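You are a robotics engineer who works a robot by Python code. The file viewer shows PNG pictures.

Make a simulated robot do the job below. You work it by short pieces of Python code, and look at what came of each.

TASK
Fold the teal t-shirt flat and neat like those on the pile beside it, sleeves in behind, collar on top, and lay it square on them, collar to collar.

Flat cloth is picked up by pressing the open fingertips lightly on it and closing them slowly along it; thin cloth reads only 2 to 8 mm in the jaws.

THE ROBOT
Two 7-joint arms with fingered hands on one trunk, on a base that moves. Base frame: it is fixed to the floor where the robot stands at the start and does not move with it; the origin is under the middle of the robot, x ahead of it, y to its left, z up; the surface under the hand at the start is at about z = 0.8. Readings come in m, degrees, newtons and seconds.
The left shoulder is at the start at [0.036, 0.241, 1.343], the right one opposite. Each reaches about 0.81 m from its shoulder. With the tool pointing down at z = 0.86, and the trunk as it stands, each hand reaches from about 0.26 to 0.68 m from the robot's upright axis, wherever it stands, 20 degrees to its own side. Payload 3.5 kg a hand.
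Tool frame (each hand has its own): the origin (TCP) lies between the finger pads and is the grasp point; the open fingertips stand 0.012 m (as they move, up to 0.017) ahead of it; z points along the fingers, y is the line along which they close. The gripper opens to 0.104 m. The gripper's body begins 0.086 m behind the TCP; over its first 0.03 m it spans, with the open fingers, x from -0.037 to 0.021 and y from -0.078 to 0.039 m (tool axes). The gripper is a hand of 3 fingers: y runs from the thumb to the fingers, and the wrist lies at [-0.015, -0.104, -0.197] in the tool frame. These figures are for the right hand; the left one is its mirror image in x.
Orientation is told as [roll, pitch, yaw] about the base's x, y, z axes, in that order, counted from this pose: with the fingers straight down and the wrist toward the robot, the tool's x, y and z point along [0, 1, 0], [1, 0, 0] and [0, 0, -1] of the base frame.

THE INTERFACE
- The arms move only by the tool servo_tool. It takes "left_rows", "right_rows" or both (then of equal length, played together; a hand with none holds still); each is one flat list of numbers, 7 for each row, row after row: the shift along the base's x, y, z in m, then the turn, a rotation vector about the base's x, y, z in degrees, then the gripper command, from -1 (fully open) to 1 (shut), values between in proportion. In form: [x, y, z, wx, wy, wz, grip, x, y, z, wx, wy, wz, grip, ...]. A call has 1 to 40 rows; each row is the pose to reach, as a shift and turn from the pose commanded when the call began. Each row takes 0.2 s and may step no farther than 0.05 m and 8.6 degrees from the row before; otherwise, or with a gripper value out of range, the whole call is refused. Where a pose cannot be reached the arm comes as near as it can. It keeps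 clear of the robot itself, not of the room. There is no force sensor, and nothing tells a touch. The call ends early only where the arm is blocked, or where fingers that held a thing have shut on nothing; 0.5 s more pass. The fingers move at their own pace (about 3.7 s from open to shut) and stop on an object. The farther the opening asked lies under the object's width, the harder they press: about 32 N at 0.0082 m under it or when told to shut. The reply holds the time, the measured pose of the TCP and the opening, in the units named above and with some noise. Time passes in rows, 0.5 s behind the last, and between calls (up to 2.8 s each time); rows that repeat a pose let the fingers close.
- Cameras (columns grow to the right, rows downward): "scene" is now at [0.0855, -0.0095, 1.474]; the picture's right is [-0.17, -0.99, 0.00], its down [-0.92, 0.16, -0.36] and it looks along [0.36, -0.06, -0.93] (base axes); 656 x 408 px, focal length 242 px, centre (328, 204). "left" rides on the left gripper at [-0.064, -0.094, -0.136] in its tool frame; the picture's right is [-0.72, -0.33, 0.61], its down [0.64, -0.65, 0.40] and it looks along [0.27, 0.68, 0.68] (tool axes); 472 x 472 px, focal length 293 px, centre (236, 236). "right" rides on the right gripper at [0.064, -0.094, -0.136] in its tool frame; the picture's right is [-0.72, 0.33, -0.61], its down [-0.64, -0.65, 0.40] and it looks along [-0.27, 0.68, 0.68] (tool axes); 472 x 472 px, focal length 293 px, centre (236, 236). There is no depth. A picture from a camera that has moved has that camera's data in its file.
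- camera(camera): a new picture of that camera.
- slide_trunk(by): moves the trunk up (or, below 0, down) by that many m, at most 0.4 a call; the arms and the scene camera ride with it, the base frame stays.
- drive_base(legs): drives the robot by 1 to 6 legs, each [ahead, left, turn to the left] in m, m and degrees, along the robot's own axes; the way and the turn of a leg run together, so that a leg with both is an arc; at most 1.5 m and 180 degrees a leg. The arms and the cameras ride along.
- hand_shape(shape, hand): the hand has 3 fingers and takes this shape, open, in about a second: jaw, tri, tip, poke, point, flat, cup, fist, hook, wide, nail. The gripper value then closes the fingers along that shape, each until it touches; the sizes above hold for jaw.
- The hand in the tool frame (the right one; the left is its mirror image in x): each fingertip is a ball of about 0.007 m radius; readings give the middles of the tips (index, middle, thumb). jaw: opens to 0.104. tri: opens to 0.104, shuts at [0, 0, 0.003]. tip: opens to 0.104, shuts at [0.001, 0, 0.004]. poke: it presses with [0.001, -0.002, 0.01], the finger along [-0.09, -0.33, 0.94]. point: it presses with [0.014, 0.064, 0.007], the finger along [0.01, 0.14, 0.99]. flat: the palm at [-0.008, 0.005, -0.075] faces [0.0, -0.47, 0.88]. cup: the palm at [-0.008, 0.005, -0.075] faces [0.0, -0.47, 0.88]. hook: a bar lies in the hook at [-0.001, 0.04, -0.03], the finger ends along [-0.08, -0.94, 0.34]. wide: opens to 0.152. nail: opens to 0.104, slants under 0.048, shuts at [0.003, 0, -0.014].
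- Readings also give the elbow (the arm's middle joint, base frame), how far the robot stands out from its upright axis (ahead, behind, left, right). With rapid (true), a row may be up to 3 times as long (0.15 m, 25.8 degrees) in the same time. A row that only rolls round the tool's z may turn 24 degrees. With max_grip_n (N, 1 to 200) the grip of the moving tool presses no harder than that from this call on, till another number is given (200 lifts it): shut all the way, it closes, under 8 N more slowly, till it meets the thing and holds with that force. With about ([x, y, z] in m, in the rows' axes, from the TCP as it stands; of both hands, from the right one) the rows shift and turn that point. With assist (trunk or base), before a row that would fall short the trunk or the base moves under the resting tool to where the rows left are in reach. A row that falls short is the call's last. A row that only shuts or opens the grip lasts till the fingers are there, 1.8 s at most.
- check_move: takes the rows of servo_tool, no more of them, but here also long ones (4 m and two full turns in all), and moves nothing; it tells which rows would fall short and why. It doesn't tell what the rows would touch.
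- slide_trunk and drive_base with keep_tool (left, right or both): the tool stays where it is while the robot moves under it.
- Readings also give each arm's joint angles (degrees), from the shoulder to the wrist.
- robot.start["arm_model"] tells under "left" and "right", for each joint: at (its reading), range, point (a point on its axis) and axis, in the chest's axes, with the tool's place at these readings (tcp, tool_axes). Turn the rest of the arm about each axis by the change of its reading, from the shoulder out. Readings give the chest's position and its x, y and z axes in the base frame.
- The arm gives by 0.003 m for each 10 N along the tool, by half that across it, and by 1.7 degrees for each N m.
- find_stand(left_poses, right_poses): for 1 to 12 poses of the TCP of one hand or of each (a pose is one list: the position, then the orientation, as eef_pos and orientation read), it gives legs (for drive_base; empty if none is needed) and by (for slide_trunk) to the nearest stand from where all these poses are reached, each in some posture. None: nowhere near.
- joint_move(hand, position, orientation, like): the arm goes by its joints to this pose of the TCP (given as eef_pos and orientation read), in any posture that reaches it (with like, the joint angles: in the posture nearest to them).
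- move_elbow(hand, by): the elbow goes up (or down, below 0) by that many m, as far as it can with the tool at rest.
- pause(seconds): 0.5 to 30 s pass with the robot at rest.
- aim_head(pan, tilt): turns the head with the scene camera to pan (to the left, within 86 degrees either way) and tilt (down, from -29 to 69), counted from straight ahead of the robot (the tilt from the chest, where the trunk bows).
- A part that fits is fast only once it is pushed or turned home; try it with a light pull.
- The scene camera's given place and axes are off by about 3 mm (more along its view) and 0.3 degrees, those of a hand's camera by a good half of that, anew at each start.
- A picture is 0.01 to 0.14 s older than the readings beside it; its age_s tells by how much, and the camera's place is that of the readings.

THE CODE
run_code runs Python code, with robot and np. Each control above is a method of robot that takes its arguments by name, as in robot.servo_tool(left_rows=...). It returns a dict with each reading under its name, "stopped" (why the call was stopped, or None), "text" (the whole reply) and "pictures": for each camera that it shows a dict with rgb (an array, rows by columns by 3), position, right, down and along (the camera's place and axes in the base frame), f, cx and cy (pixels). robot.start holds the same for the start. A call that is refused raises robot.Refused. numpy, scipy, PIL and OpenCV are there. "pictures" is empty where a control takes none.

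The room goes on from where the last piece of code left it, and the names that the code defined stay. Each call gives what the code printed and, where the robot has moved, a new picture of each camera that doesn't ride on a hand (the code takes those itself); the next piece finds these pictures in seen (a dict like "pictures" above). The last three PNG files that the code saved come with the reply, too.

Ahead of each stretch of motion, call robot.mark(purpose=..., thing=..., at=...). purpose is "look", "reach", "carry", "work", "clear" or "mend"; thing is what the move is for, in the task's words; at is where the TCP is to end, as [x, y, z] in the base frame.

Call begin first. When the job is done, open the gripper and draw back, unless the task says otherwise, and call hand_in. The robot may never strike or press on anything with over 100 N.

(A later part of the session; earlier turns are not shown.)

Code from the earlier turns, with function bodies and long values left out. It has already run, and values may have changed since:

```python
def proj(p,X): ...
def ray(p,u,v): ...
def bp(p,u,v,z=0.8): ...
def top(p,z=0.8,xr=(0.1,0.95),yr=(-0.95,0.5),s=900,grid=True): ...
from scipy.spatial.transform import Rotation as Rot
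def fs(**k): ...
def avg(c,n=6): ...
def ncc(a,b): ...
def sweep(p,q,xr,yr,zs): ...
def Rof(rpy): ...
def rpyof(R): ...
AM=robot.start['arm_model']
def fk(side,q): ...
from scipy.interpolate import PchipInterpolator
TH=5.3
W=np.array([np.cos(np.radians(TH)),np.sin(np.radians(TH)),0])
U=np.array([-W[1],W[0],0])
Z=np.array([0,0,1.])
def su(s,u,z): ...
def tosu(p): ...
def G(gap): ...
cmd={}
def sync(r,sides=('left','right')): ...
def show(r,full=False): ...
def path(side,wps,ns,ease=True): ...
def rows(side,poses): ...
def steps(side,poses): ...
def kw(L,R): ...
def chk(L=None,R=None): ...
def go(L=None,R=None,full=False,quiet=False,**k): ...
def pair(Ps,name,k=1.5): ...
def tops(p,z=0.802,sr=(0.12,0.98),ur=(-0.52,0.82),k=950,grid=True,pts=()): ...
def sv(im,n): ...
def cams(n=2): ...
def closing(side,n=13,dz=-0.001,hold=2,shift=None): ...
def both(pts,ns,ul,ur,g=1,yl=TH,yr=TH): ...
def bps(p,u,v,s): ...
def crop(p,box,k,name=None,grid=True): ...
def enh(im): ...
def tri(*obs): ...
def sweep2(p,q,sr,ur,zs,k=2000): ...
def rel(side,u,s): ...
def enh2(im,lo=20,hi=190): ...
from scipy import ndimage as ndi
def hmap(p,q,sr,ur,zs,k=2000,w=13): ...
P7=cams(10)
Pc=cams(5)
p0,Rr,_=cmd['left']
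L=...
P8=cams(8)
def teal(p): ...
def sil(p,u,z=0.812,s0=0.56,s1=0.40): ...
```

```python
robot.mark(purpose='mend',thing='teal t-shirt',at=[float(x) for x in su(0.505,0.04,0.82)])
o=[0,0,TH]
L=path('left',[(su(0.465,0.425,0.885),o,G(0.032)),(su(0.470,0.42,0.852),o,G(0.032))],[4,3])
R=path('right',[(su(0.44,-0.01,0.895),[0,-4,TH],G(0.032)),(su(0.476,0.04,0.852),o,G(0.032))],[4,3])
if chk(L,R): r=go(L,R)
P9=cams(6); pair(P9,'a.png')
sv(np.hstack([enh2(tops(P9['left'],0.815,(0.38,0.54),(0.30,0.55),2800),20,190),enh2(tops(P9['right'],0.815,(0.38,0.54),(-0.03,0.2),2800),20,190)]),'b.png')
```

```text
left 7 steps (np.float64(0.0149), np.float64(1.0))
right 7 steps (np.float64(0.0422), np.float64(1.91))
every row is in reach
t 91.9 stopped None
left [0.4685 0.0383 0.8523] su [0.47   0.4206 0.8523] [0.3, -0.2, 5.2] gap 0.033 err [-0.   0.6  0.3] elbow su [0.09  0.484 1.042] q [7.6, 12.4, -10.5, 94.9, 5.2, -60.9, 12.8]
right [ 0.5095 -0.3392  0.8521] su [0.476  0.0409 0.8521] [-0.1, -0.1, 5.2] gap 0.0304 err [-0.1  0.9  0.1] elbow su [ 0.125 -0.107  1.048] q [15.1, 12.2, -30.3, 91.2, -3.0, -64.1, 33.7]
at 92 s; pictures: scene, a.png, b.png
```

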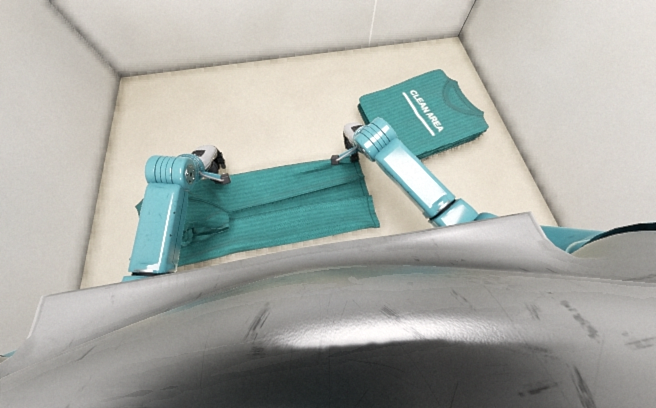

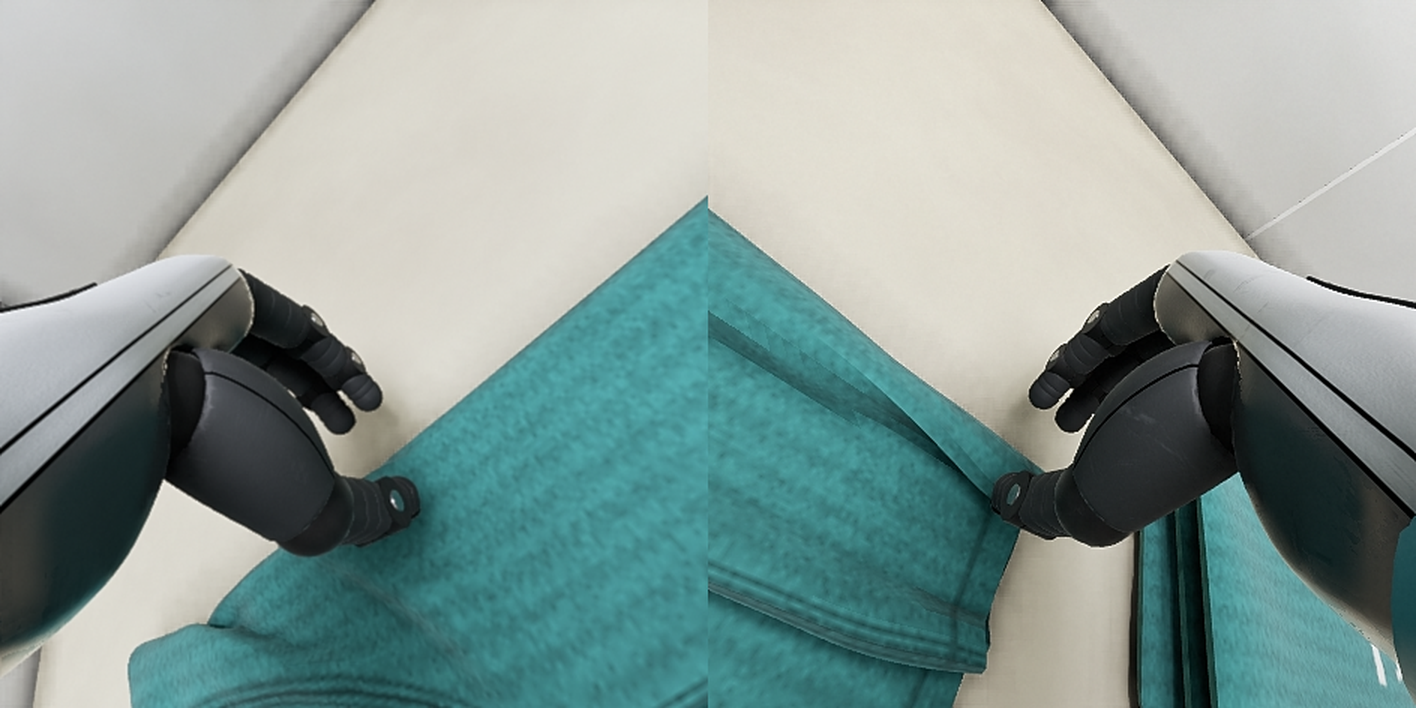

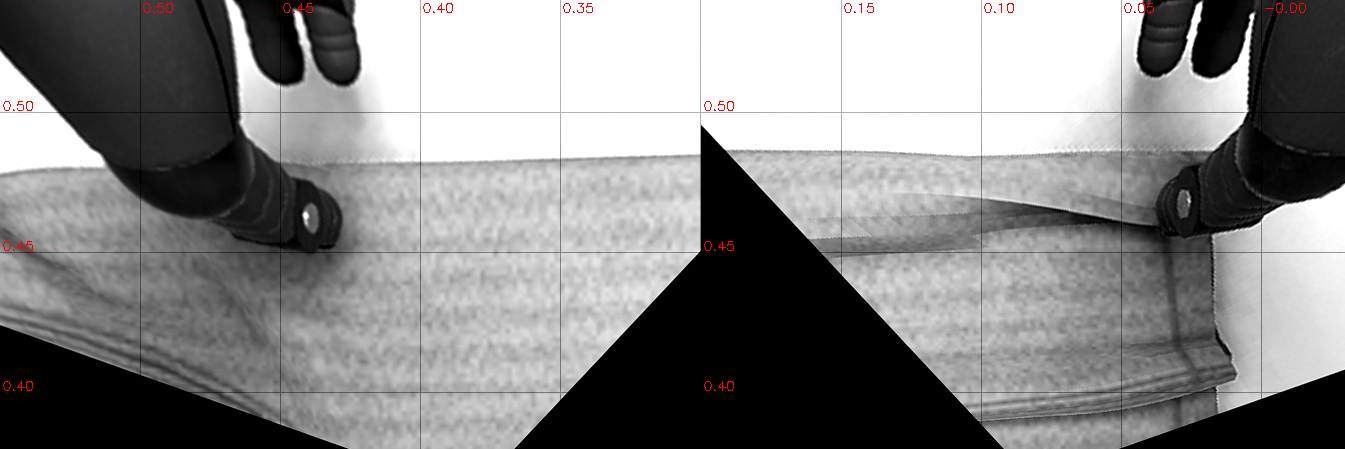

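```python
L=path('left',[(su(0.473,0.42,0.8195),o,G(0.032))],[3]); R=path('right',[(su(0.470,0.042,0.821),o,G(0.036))],[3])
r=go(L,R)
r=go(closing('left',7,-0.001,1,0.010*W),closing('right',7,-0.001,1,0.017*W),True)
Pc=cams(3); pair(Pc,'a.png'); sv(tops(Pc['scene'],0.812,(0.18,0.6),(-0.1,0.8),1500),'b.png')
```

```text
t 93.0 stopped None
left [0.4712 0.0387 0.8196] su [0.4728 0.4207 0.8196] [0.3, -0.2, 5.2] gap 0.033 err [-0.3  0.7  0.1] elbow su [0.094 0.483 1.042] q [8.4, 12.6, -12.4, 87.5, 4.8, -54.2, 14.0]
right [ 0.5036 -0.3387  0.8211] su [0.4702 0.0419 0.8211] [0.0, -0.1, 5.3] gap 0.0346 err [ 0.2 -0.   0.1] elbow su [ 0.122 -0.109  1.048] q [14.7, 12.7, -32.8, 86.1, -4.3, -58.4, 37.1]
t 95.1 stopped None
left [0.4811 0.0391 0.8193] su [0.4827 0.4202 0.8193] [0.2, -0.2, 5.2] gap 0.0 err [-0.4  0.2  0.8] elbow su [0.104 0.481 1.044] q [10.4, 12.2, -12.5, 85.0, 5.0, -53.7, 13.7]
   tips [[-0.0055, 0.0032, 0.004], [0.0106, 0.0025, 0.0051], [0.0013, -0.0093, 0.0044]]
right [ 0.5201 -0.3373  0.8204] su [0.4867 0.0418 0.8204] [0.0, -0.1, 5.3] gap 0.005 err [-0.3 -0.2  0.4] elbow su [ 0.137 -0.103  1.051] q [17.5, 11.7, -32.6, 82.0, -3.3, -57.1, 36.2]
   tips [[0.0049, 0.0093, 0.0039], [-0.0121, 0.006, 0.0014], [0.0017, -0.0055, 0.0012]]
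chest [0.0387, -0.2401, 1.3348] [0.0473, 0.0044, 0.9989] base [0.0215, -0.2419, 5.4] trunk [-0.429, 0.325] out [0.54, 0.24, 0.36, 0.36]
at 96 s; pictures: scene, a.png, b.png
```

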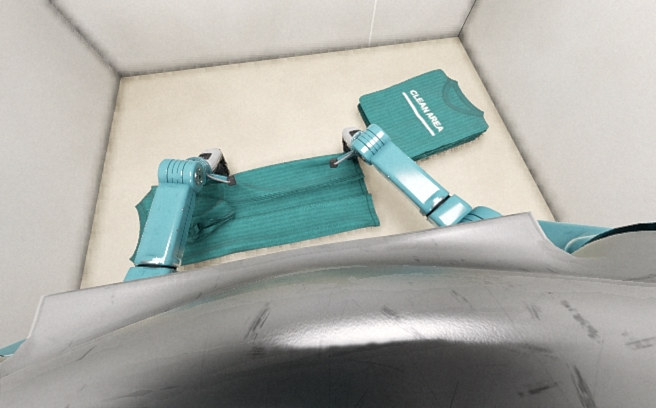

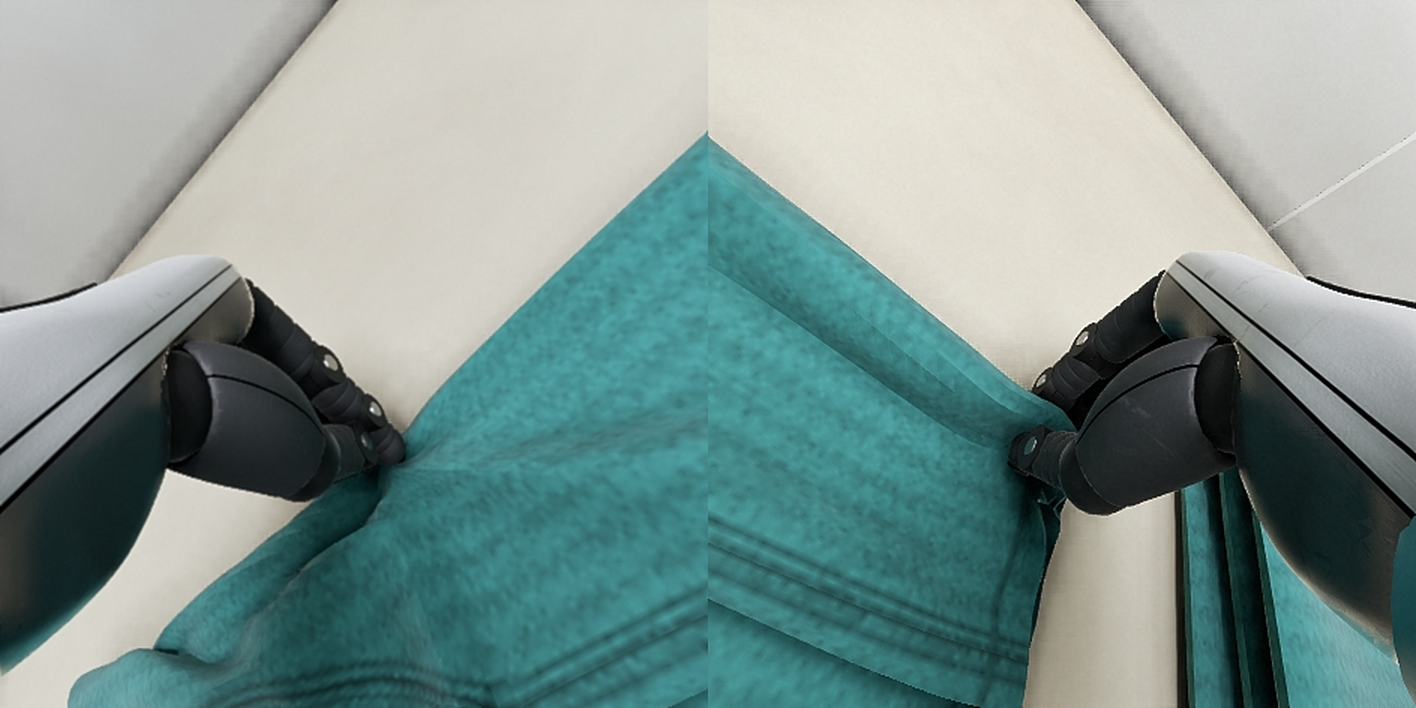

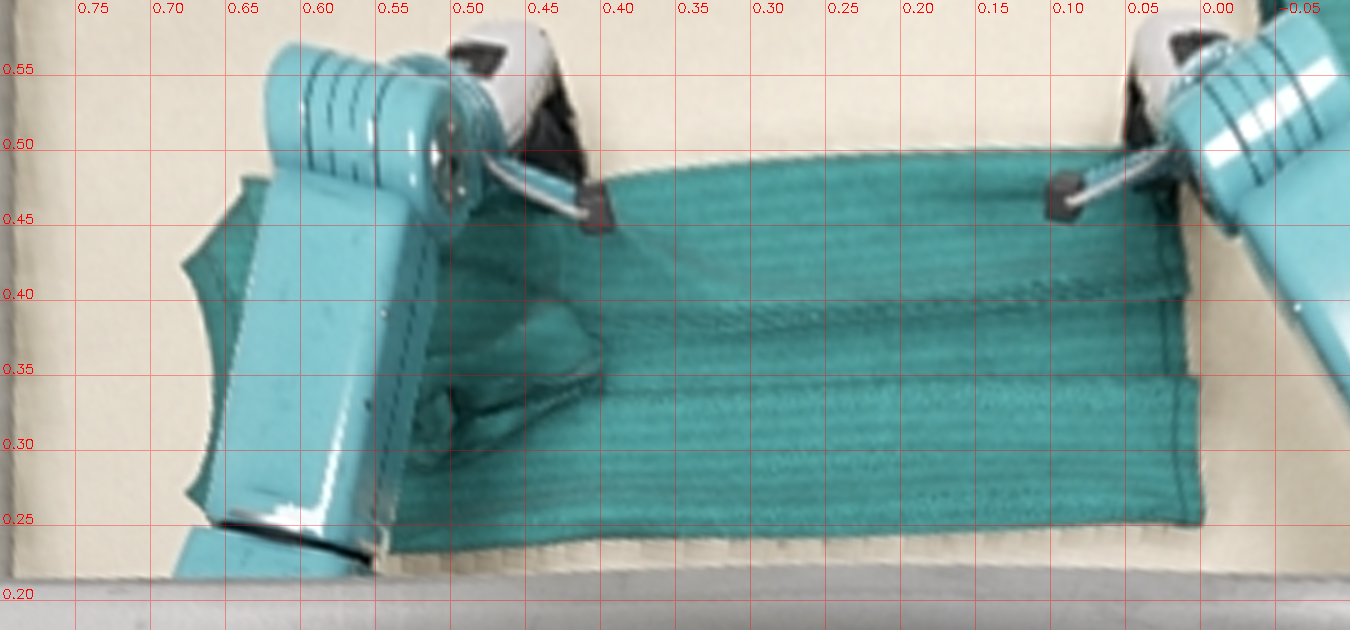

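```python
L=path('left',[(su(0.497,0.421,0.828),[0,4,TH],1),(su(0.508,0.421,0.819),[0,10,TH],1)],[2,2])
R=path('right',[(su(0.505,0.040,0.829),[0,4,TH],1),(su(0.520,0.040,0.820),[0,10,TH],1)],[2,2])
if chk(L,R): r=go(L,R,True)
Pc=cams(3); pair(Pc,'a.png'); sv(tops(Pc['scene'],0.812,(0.18,0.6),(-0.1,0.8),1500),'b.png')
```

```text
left 4 steps (np.float64(0.0098), np.float64(3.6))
right 4 steps (np.float64(0.012), np.float64(3.6))
every row is in reach
t 97.4 stopped None
left [0.5057 0.0422 0.8197] su [0.5074 0.421  0.8197] [0.4, 10.0, 5.3] gap 0.0 err [-0.6 -0.   0.7] elbow su [0.165 0.484 1.067] q [23.3, 13.1, -17.5, 71.9, 11.5, -62.2, 13.5]
   tips [[-0.0059, -0.0043, 0.0006], [0.0105, 0.0032, 0.005], [0.0028, 0.0, 0.0006]]
right [ 0.553  -0.3358  0.8205] su [0.5196 0.0403 0.8205] [0.2, 10.2, 5.3] gap 0.0011 err [-0.4  0.2  0.5] elbow su [ 0.201 -0.09   1.082] q [31.3, 9.3, -35.2, 65.4, 9.9, -61.7, 30.8]
   tips [[0.006, 0.0076, 0.0036], [-0.0099, 0.0049, 0.0027], [0.0018, -0.0063, 0.002]]
chest [0.0385, -0.2402, 1.335] [0.0471, 0.0044, 0.9989] base [0.0215, -0.2419, 5.4] trunk [-0.429, 0.325] out [0.58, 0.24, 0.36, 0.35]
at 101 s; pictures: scene, a.png, b.png
```

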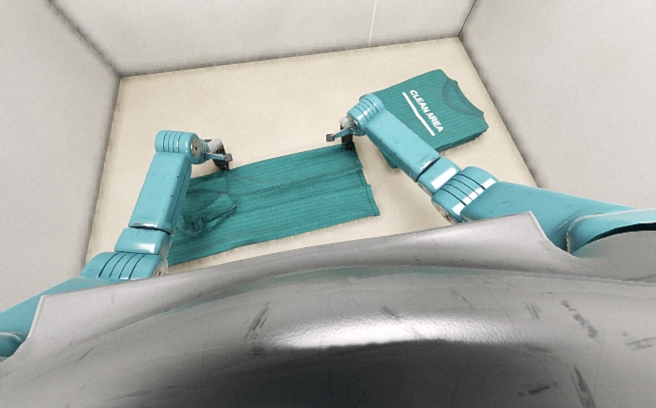

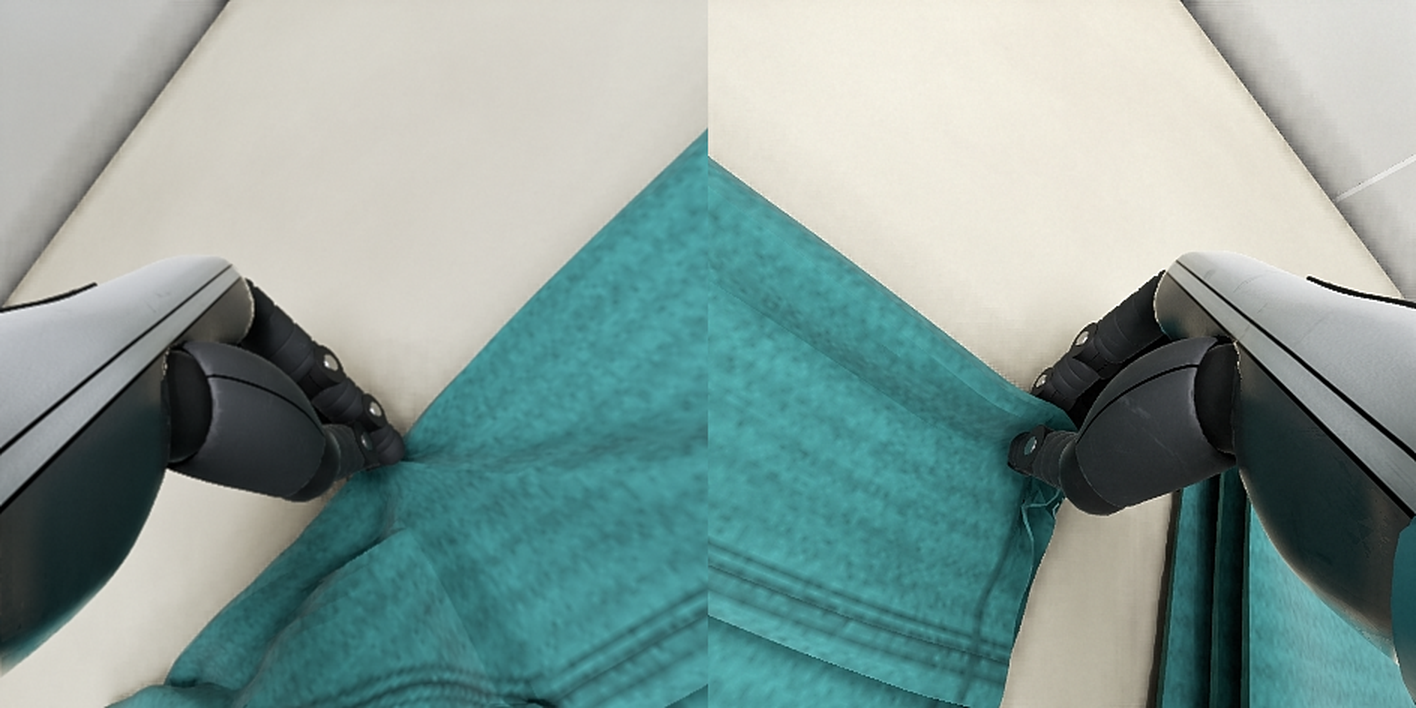

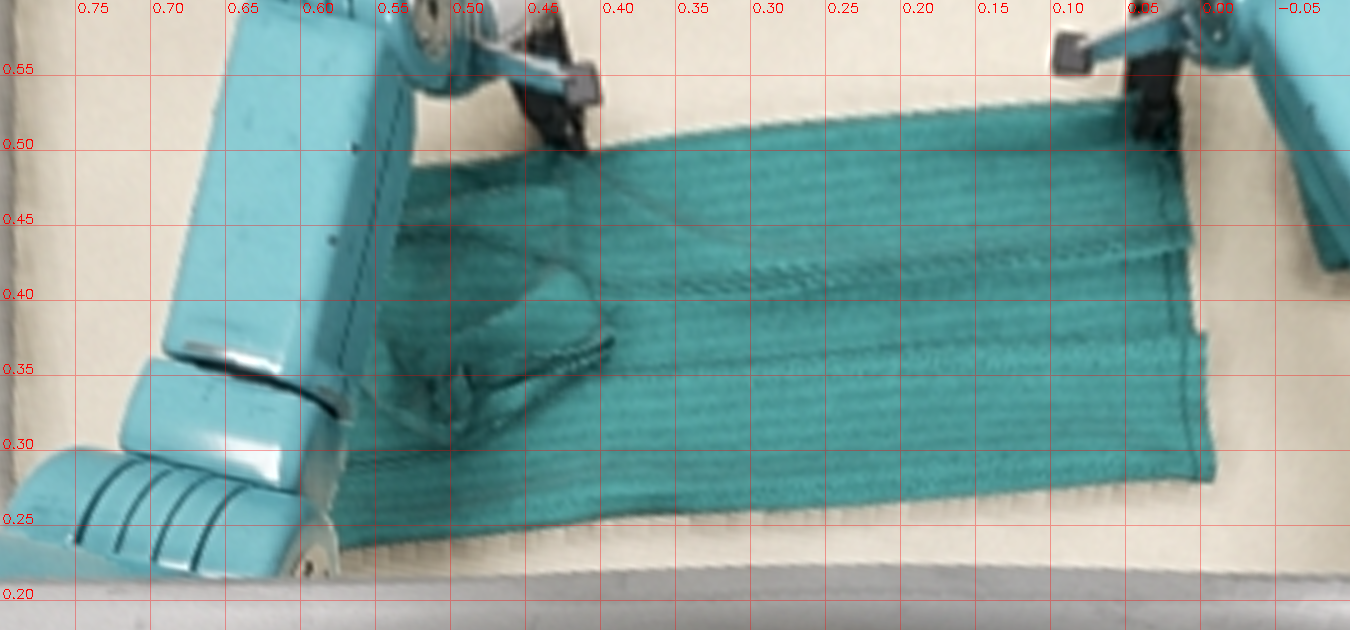

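```python
robot.mark(purpose='clear',thing='teal t-shirt',at=[float(x) for x in su(0.55,0.04,0.89)])
def relout(side,s,u):
    return path(side,[(su(s+0.012,u,0.8205),[0,8,TH],G(0.026)),(su(s+0.032,u,0.823),[0,6,TH],G(0.03)),(su(s+0.042,u,0.845),[0,3,TH],G(0.032)),(su(s+0.03,u,0.885),[0,0,TH],G(0.034))],[5,2,2,2],ease=False)
L=relout('left',0.508,0.421); R=relout('right',0.52,0.04)
if chk(L,R): r=go(L,R,True)
P10=cams(6); pair(P10,'a.png'); sv(tops(P10['scene'],0.812,(0.18,0.6),(-0.1,0.8),1500),'b.png')
```

```text
left 11 steps (np.float64(0.0209), np.float64(1.5))
right 11 steps (np.float64(0.0209), np.float64(1.5))
every row is in reach
t 104.4 stopped None
left [0.5359 0.0452 0.8851] su [0.5378 0.4212 0.8851] [0.2, 0.0, 5.3] gap 0.035 err [-0.2  0.2  0.1] elbow su [0.16  0.492 1.066] q [22.1, 14.7, -15.8, 83.9, 9.6, -63.0, 15.2]
   tips [[-0.0061, 0.0238, 0.0036], [0.0104, 0.0244, 0.0039], [-0.0003, -0.0235, 0.0034]]
right [ 0.583  -0.3334  0.8847] su [0.5497 0.0399 0.8847] [0.0, -0.1, 5.2] gap 0.0347 err [-0.3 -0.1 -0.3] elbow su [ 0.196 -0.104  1.08 ] q [30.3, 11.9, -33.9, 78.2, 4.8, -63.8, 33.4]
   tips [[0.0049, 0.0245, 0.0039], [-0.0116, 0.0244, 0.0042], [-0.0005, -0.0257, 0.0028]]
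chest [0.0392, -0.2401, 1.335] [0.0476, 0.0045, 0.9989] base [0.0215, -0.2419, 5.4] trunk [-0.429, 0.325] out [0.61, 0.24, 0.37, 0.36]
at 104 s; pictures: scene, a.png, b.png
```

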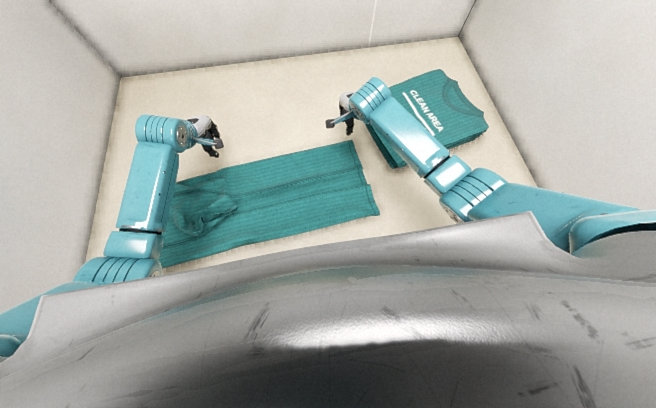

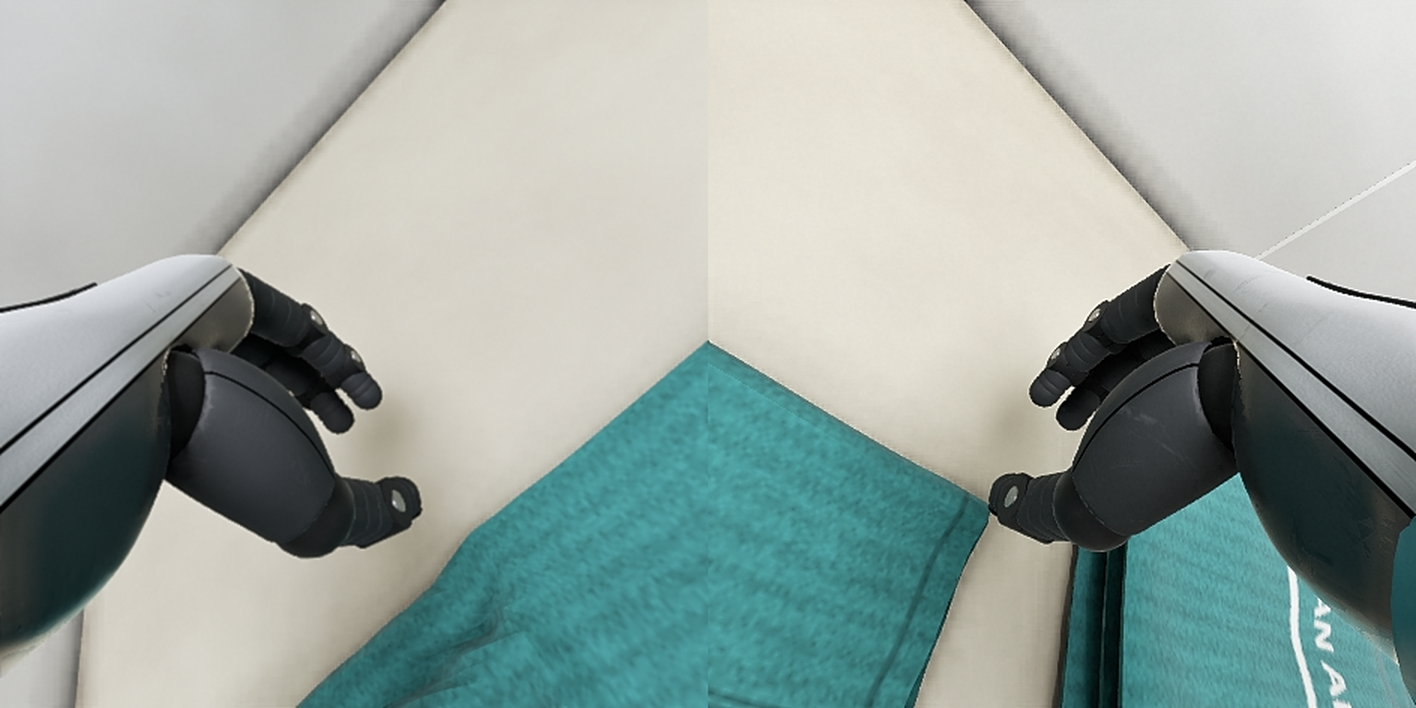

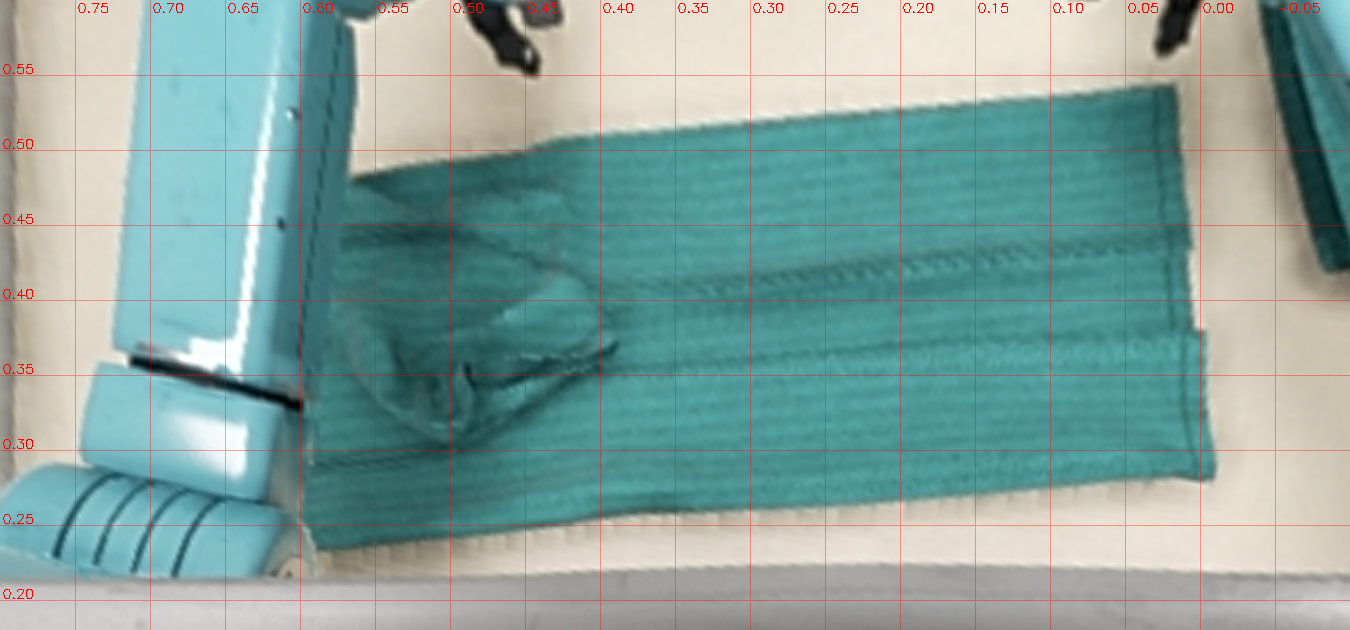

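```python
def ori(yaw=0,pitch=0,phi=0,theta=0,ax=0):
    """yaw from the table's s axis; own pitch; phi: wrist toward +u about the fold axis (turned by ax); theta: wrist toward the robot"""
    b=Rot.from_rotvec(Z*np.radians(ax)).as_matrix()
    Rm=Rof([0,pitch,TH+yaw])
    Rm=Rot.from_rotvec(-(b@U)*np.radians(theta)).as_matrix()@Rm
    return Rot.from_rotvec(-(b@W)*np.radians(phi)).as_matrix()@Rm
def path(side,wps,ns,ease=True,start=None):
    p0,Rc,g0=start or cmd[side]
    Rs=[Rc]+[np.array(w[1]) if np.shape(w[1])==(3,3) else Rof(w[1]) for w in wps]
    Rm=Rot.from_matrix(np.array(Rs)).mean().as_matrix()
    K=np.array([np.r_[p,Rot.from_matrix(Rr@Rm.T).as_rotvec(),g] for p,Rr,g in zip([p0]+[w[0] for w in wps],Rs,[g0]+[w[2] for w in wps])])
    t=np.r_[0,np.cumsum(ns)].astype(float); N=int(t[-1]); tt=np.arange(1,N+1,dtype=float)
    V=PchipInterpolator(np.r_[-1,t,N+1],np.vstack([K[0],K,K[-1]]))(tt) if ease else np.stack([np.interp(tt,t,K[:,j]) for j in range(7)],1)
    return [(v[:3],Rot.from_rotvec(v[3:6]).as_matrix()@Rm,float(np.clip(v[6],-1,1))) for v in V]
from scipy.optimize import least_squares
def chest(sb,ub,head,zc):
    zz=[0.95,1.1445,1.1948,1.3343,1.354,1.5,1.66]
    off=np.interp(zc,zz,[0.13,0.066,0.050,0.018,0.015,0.002,0.0]); pit=np.interp(zc,zz,[22,10.5,7.83,2.73,2.26,0.3,0])
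    Rh=Rot.from_euler('z',TH+head,degrees=True).as_matrix()
    return su(sb,ub,zc)+Rh@np.array([off,0,0]), Rh@Rot.from_euler('y',pit,degrees=True).as_matrix()
def ik(side,p,Rr,ch,q0,qn=None,w=0.002):
    c,Rc=ch; pl=Rc.T@(p-c); Rl=Rc.T@Rr; rg=np.array(AM[side]['range']); qn=np.array(qn if qn is not None else [10,18,-10,90,0,-50,0.])
    wt=np.array([0.3,1.5,1,0.2,0.5,0.7,0.3])
    def f(q):
        t,Rt,_=fk(side,q); return np.r_[(t-pl)*10,Rot.from_matrix(Rt@Rl.T).as_rotvec()*2,w*np.radians(q-qn)*wt*10]
    s=least_squares(f,np.clip(q0,rg[:,0]+1,rg[:,1]-1),bounds=(rg[:,0],rg[:,1]),x_scale=50)
    t,Rt,pts=fk(side,s.x); P_=(Rc@pts.T).T+c
    return s.x,np.linalg.norm(t-pl),P_
def segd(a,b,c,d):
    t=np.linspace(0,1,15)[:,None]; A=a+(b-a)*t; B=c+(d-c)*t; return np.linalg.norm(A[:,None]-B[None],axis=2).min()
def study(seq):
    q={'left':np.array([10,15,-10,90,5,-55,5.]),'right':np.array([10,15,-10,90,5,-55,5.])}
    for name,st,(pl,Rl),(pr,Rr) in seq:
        ch=chest(*st); ch_={}; s=name+' '
        for side,p,Rm in (('left',pl,Rl),('right',pr,Rr)):
            q[side],e,P_=ik(side,p,Rm,ch,q[side]); cam=p+Rm@np.array([0.064 if side=='right' else -0.064,-0.094,-0.136])
            ch_[side]=[(P_[1],P_[3]),(P_[3],P_[5]),(P_[5],p+Rm@np.array([0,0,-0.09])),(p+Rm@np.array([0,0,-0.09]),p),(P_[6],cam)]
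            s+=f"\n   {side[0]} err {e*1000:.0f} q {q[side].round(0)} elbow {tosu(P_[3]).round(2)} wrist {tosu(P_[5]).round(2)} cam {tosu(cam).round(2)}"
        print(s,' arm-arm',round(min(segd(*a,*b) for a in ch_['left'] for b in ch_['right']),3))
SB=0.0; UB=tosu([0.0215,-0.2419,0])[1]; print(tosu([0.0215,-0.2419,0]))
study([('grasp hem',(SB,UB,0,1.235),(su(0.525,0.033,0.815),ori(-40)),(su(0.30,0.012,0.815),ori(50))),
('lift',(SB,UB,0,1.235),(su(0.56,0.06,1.02),ori(-40,0,0,0)),(su(0.335,0.015,1.02),ori(50))),
('apex',(SB,UB,0,1.335),(su(0.57,0.11,1.15),ori(-35,0,10,0,10)),(su(0.345,0.07,1.15),ori(55,0,10,0,10))),
('mid',(SB,UB,0,1.335),(su(0.545,0.27,1.0),ori(-35,0,25,0,10)),(su(0.32,0.23,1.0),ori(55,0,25,0,10))),
('down',(SB,UB,0,1.335),(su(0.52,0.42,0.84),ori(-35,0,30,0,10)),(su(0.295,0.38,0.84),ori(55,0,35,0,10))),
])
```

```text
[-0.00093636  0.18286745  0.        ]
grasp hem 
   l err 0 q [ 45. -20. -41.  51.   9. -55.   5.] elbow [0.25 0.3  1.03] wrist [0.45 0.11 1.01] cam [0.41 0.04 0.95]
   r err 0 q [-15.  23.  -8. 132.  36. -73. -29.] elbow [-0.02 -0.17  0.96] wrist [ 0.24 -0.08  1.01] cam [ 0.19 -0.02  0.95]  arm-arm 0.125
lift 
   l err 0 q [ 66. -14. -43.  67.  27. -82.  11.] elbow [0.32 0.33 1.11] wrist [0.49 0.14 1.22] cam [0.45 0.07 1.16]
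   r err 7 q [  27.   28.   -7.  144.   61. -111.    4.] elbow [ 0.18 -0.2   0.99] wrist [ 0.29 -0.08  1.22] cam [ 0.23 -0.02  1.16]  arm-arm 0.133
apex 
   l err 0 q [ 61.  -5. -37.  75.  32. -79.  13.] elbow [0.3  0.38 1.2 ] wrist [0.49 0.21 1.33] cam [0.45 0.13 1.28]
   r err 0 q [  47.   25.  -33.  138.   56. -115.   14.] elbow [ 0.25 -0.17  1.15] wrist [0.29 0.01 1.36] cam [0.23 0.05 1.29]  arm-arm 0.127
mid 
   l err 0 q [ 28.  13. -16.  88.  51. -61. -16.] elbow [0.19 0.48 1.08] wrist [0.46 0.42 1.14] cam [0.42 0.33 1.11]
   r err 0 q [  24.   -9.  -57.  111.   -4. -110.   -4.] elbow [0.16 0.01 1.06] wrist [0.26 0.23 1.21] cam [0.2  0.25 1.13]  arm-arm 0.127
down 
   l err 0 q [ 27.  16.   4.  46.  80. -60. -72.] elbow [0.18 0.51 1.08] wrist [0.43 0.58 0.97] cam [0.39 0.49 0.95]
   r err 24 q [ 36. -23. -90.  59.   7. -77.  27.] elbow [0.18 0.09 1.11] wrist [0.22 0.36 1.06] cam [0.17 0.42 0.96]  arm-arm 0.126
at 104 s; pictures: none, as the robot has not moved
```

```python
ax=14.6; cdir=np.array([np.sin(np.radians(ax)),-np.cos(np.radians(ax))]); bdir=np.array([np.cos(np.radians(ax)),np.sin(np.radians(ax))])
PB=np.array([0.545,-0.0615])
def pp(d,w,z): q=PB+cdir*d+bdir*w; return su(q[0],q[1],z)
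for st in [(0,-0.05,-20,1.25),(0,-0.08,-12,1.25)]:
  print('=====',st)
  study([('grasp',(0,0.1,0,1.25),(pp(-0.17,0.04,0.82),ori(-90+ax,0,0,15,ax)),(pp(-0.17,-0.14,0.82),ori(90+ax,0,0,15,ax))),
  ('lift',st,(pp(-0.1,0.06,1.22),ori(-90+ax,0,15,25,ax)),(pp(-0.1,-0.12,1.22),ori(90+ax,0,20,25,ax))),
  ('top',st,(pp(0.35,0.085,1.21),ori(-90+ax,0,30,40,ax)),(pp(0.35,-0.095,1.21),ori(90+ax,0,45,30,ax))),
  ('mid',st,(pp(0.17,0.085,1.04),ori(-90+ax,0,35,30,ax)),(pp(0.17,-0.095,1.04),ori(90+ax,0,45,25,ax))),
  ('end',st,(pp(0.02,0.085,0.885),ori(-90+ax,0,35,15,ax)),(pp(0.02,-0.095,0.885),ori(90+ax,0,50,15,ax)))])
```

```text
===== (0, -0.05, -20, 1.25)
grasp 
   l err 0 q [ 36.   2. -31.  73.  36. -64. -54.] elbow [0.23 0.33 1.  ] wrist [0.48 0.2  1.01] cam [0.42 0.18 0.93]
   r err 0 q [ 15.  13. -31. 107.  46. -81. -73.] elbow [ 0.13 -0.19  0.96] wrist [ 0.36 -0.04  1.01] cam [ 0.3  -0.05  0.93]  arm-arm 0.145
lift 
   l err 0 q [  57.   30.    7.  115.   61. -107.  -30.] elbow [0.4  0.23 1.11] wrist [0.47 0.18 1.37] cam [0.44 0.13 1.29]
   r err 0 q [ 98. -21. -55.  79.  76. -98. -41.] elbow [ 0.27 -0.27  1.28] wrist [ 0.34 -0.05  1.43] cam [ 0.31 -0.08  1.34]  arm-arm 0.133
top 
   l err 2 q [ 95. -22. -16.  12.  13. -24. -32.] elbow [ 0.36 -0.05  1.27] wrist [ 0.56 -0.24  1.3 ] cam [ 0.55 -0.3   1.22]
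   r err 0 q [  85.    8.  -28.   69.   42. -114. -113.] elbow [ 0.24 -0.43  1.22] wrist [ 0.45 -0.4   1.41] cam [ 0.42 -0.46  1.34]  arm-arm 0.11
mid 
   l err 73 q [  82.   -0.    7.    2.   72.  -47. -109.] elbow [0.42 0.06 1.2 ] wrist [ 0.67 -0.04  1.12] cam [ 0.52 -0.11  1.06]
   r err 0 q [  63.   -1.  -47.   90.   33. -110.  -84.] elbow [ 0.23 -0.36  1.1 ] wrist [ 0.41 -0.21  1.24] cam [ 0.38 -0.28  1.17]  arm-arm 0.122
end 
   l err 45 q [  61.   16.   11.    2.   87.  -71. -127.] elbow [0.4  0.15 1.11] wrist [0.63 0.14 0.94] cam [0.5  0.05 0.93]
   r err 0 q [ 49. -23. -63.  62.  13. -96. -70.] elbow [ 0.2  -0.23  1.06] wrist [ 0.4  -0.03  1.09] cam [ 0.36 -0.1   1.03]  arm-arm 0.132
===== (0, -0.08, -12, 1.25)
grasp 
   l err 0 q [ 36.   2. -31.  73.  36. -64. -54.] elbow [0.23 0.33 1.  ] wrist [0.48 0.2  1.01] cam [0.42 0.18 0.93]
   r err 0 q [ 15.  13. -31. 107.  46. -81. -73.] elbow [ 0.13 -0.19  0.96] wrist [ 0.36 -0.04  1.01] cam [ 0.3  -0.05  0.93]  arm-arm 0.145
lift 
   l err 0 q [  61.   27.   -1.  108.   62. -103.  -35.] elbow [0.37 0.23 1.12] wrist [0.47 0.18 1.37] cam [0.44 0.13 1.29]
   r err 0 q [  97.  -18.  -55.   82.   73. -100.  -35.] elbow [ 0.3  -0.27  1.27] wrist [ 0.34 -0.05  1.43] cam [ 0.31 -0.08  1.34]  arm-arm 0.133
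top 
   l err 13 q [ 97. -23. -61.  12.  55. -19. -27.] elbow [ 0.34 -0.05  1.27] wrist [ 0.55 -0.23  1.29] cam [ 0.55 -0.3   1.22]
   r err 0 q [  84.   22.  -35.   83.   54. -115.  -99.] elbow [ 0.26 -0.48  1.21] wrist [ 0.45 -0.4   1.41] cam [ 0.42 -0.46  1.34]  arm-arm 0.11
mid 
   l err 0 q [ 48.   5. -26.  78.  43. -38. -44.] elbow [0.32 0.11 1.04] wrist [ 0.54 -0.04  1.13] cam [ 0.52 -0.11  1.06]
   r err 0 q [  60.    4.  -45.   98.   32. -115.  -78.] elbow [ 0.26 -0.38  1.09] wrist [ 0.41 -0.21  1.24] cam [ 0.38 -0.28  1.17]  arm-arm 0.122
end 
   l err 0 q [ 32.  12.  -4.  67.  79. -55. -86.] elbow [0.27 0.17 1.  ] wrist [0.55 0.12 0.98] cam [0.5  0.05 0.93]
   r err 0 q [  44.  -22.  -54.   66.    3. -101.  -71.] elbow [ 0.21 -0.23  1.04] wrist [ 0.4  -0.03  1.09] cam [ 0.36 -0.1   1.03]  arm-arm 0.132
at 104 s; pictures: none, as the robot has not moved
```

```python
print('peak',tri((P8['left'],(158,397)),(P7['scene'],(152.3,185.5))), tri((P8['left'],(158,397)),(P9['left'],(87,434))))
print('notch',tri((P8['left'],(204,381)),(P9['left'],(141,416))))
sv(np.hstack([enh2(tops(P8['left'],0.83,(0.36,0.52),(0.48,0.70),2800),20,170),enh2(tops(P9['left'],0.83,(0.36,0.52),(0.48,0.70),2800),20,170)]),'a.png')
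sv(enh2(crop(P10['scene'],(160,160,270,260),10),50,170),'b.png')
```

```text
peak (array([0.4762, 0.6254, 0.8289]), np.float64(0.0018)) (array([0.4817, 0.6322, 0.8238]), np.float64(0.0002))
notch (array([0.4723, 0.5774, 0.8096]), np.float64(0.0003))
at 104 s; pictures: a.png, b.png
```

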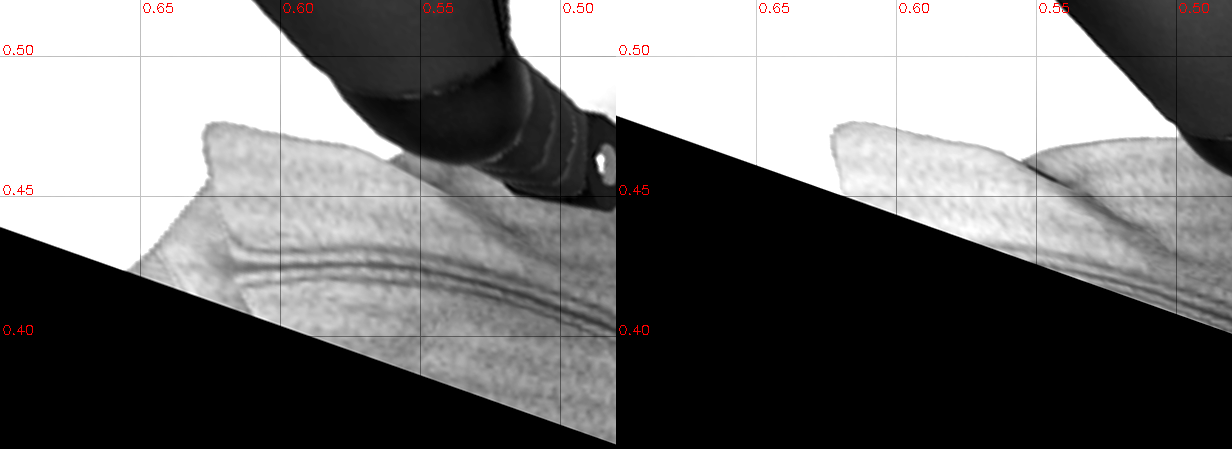

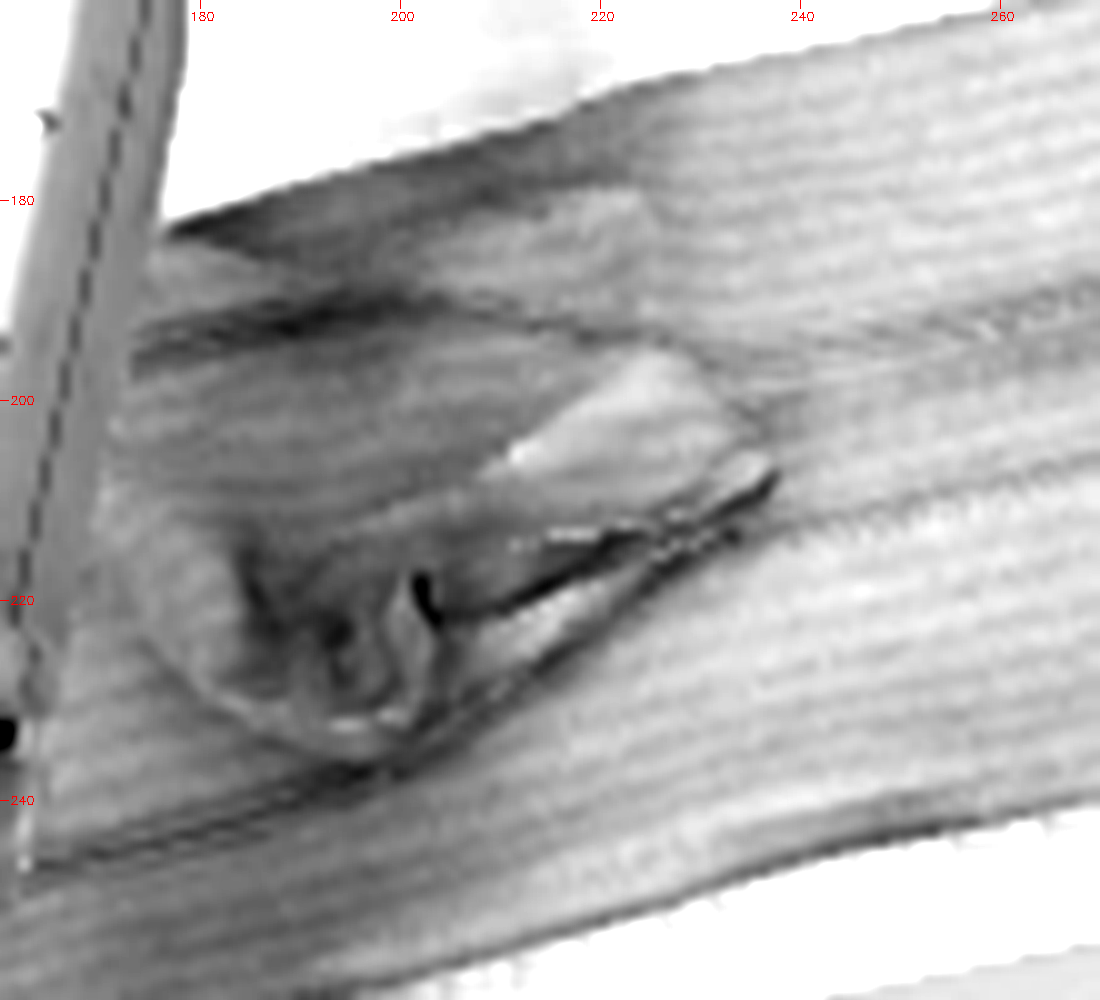

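```python
robot.mark(purpose='reach',thing='teal t-shirt',at=[float(x) for x in su(0.30,0.012,0.815)])
g=G(0.04)
L=path('left',[(su(0.535,0.27,0.93),ori(-14),g),(su(0.525,0.035,0.955),ori(-40),g)],[6,9])
R=path('right',[(su(0.38,0.0,0.935),ori(28),g),(su(0.30,0.012,0.955),ori(45),g)],[7,8])
if chk(L,R):
    r=go(L,R,quiet=True); P11=cams(4)
    r=robot.slide_trunk(by=-0.09); sync(r); show(r,True)
    Pc=cams(4); pair(Pc,'a.png'); sv(tops(P11['scene'],0.810,(0.18,0.6),(-0.1,0.8),1500),'b.png')
    sv(np.hstack([tops(Pc['left'],0.808,(0.42,0.60),(-0.05,0.13),3400),tops(Pc['right'],0.812,(0.23,0.41),(-0.05,0.13),3400)]),'c.png')
```

```text
left 15 steps (np.float64(0.0348), np.float64(3.85))
right 15 steps (np.float64(0.0352), np.float64(5.36))
every row is in reach
t 109.7 stopped None
left [ 0.5582 -0.3402  0.8659] su [0.5244 0.0354 0.8659] [0.2, 0.1, -34.7] gap 0.0407 err [0. 0. 0.] elbow su [0.266 0.321 1.052] q [50.1, -15.8, -49.6, 57.2, 17.1, -61.4, 11.6]
   tips [[-0.0071, 0.0272, 0.0039], [0.0104, 0.027, 0.0034], [0.0003, -0.0285, 0.0026]]
right [ 0.3368 -0.3844  0.8661] su [0.2999 0.0119 0.8661] [-0.1, 0.2, 50.3] gap 0.0395 err [0. 0. 0.] elbow su [ 0.071 -0.298  1.058] q [3.5, 55.8, -35.3, 139.5, 32.3, -59.7, 14.5]
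   tips [[0.0067, 0.0275, 0.0033], [-0.0107, 0.0268, 0.0036], [0.0001, -0.0272, 0.0025]]
chest [0.0569, -0.2383, 1.2443] [0.098, 0.0093, 0.9951] base [0.0215, -0.2419, 5.4] trunk [-0.339, 0.415] out [0.59, 0.24, 0.31, 0.55]
at 110 s; pictures: scene, a.png, b.png, c.png
```

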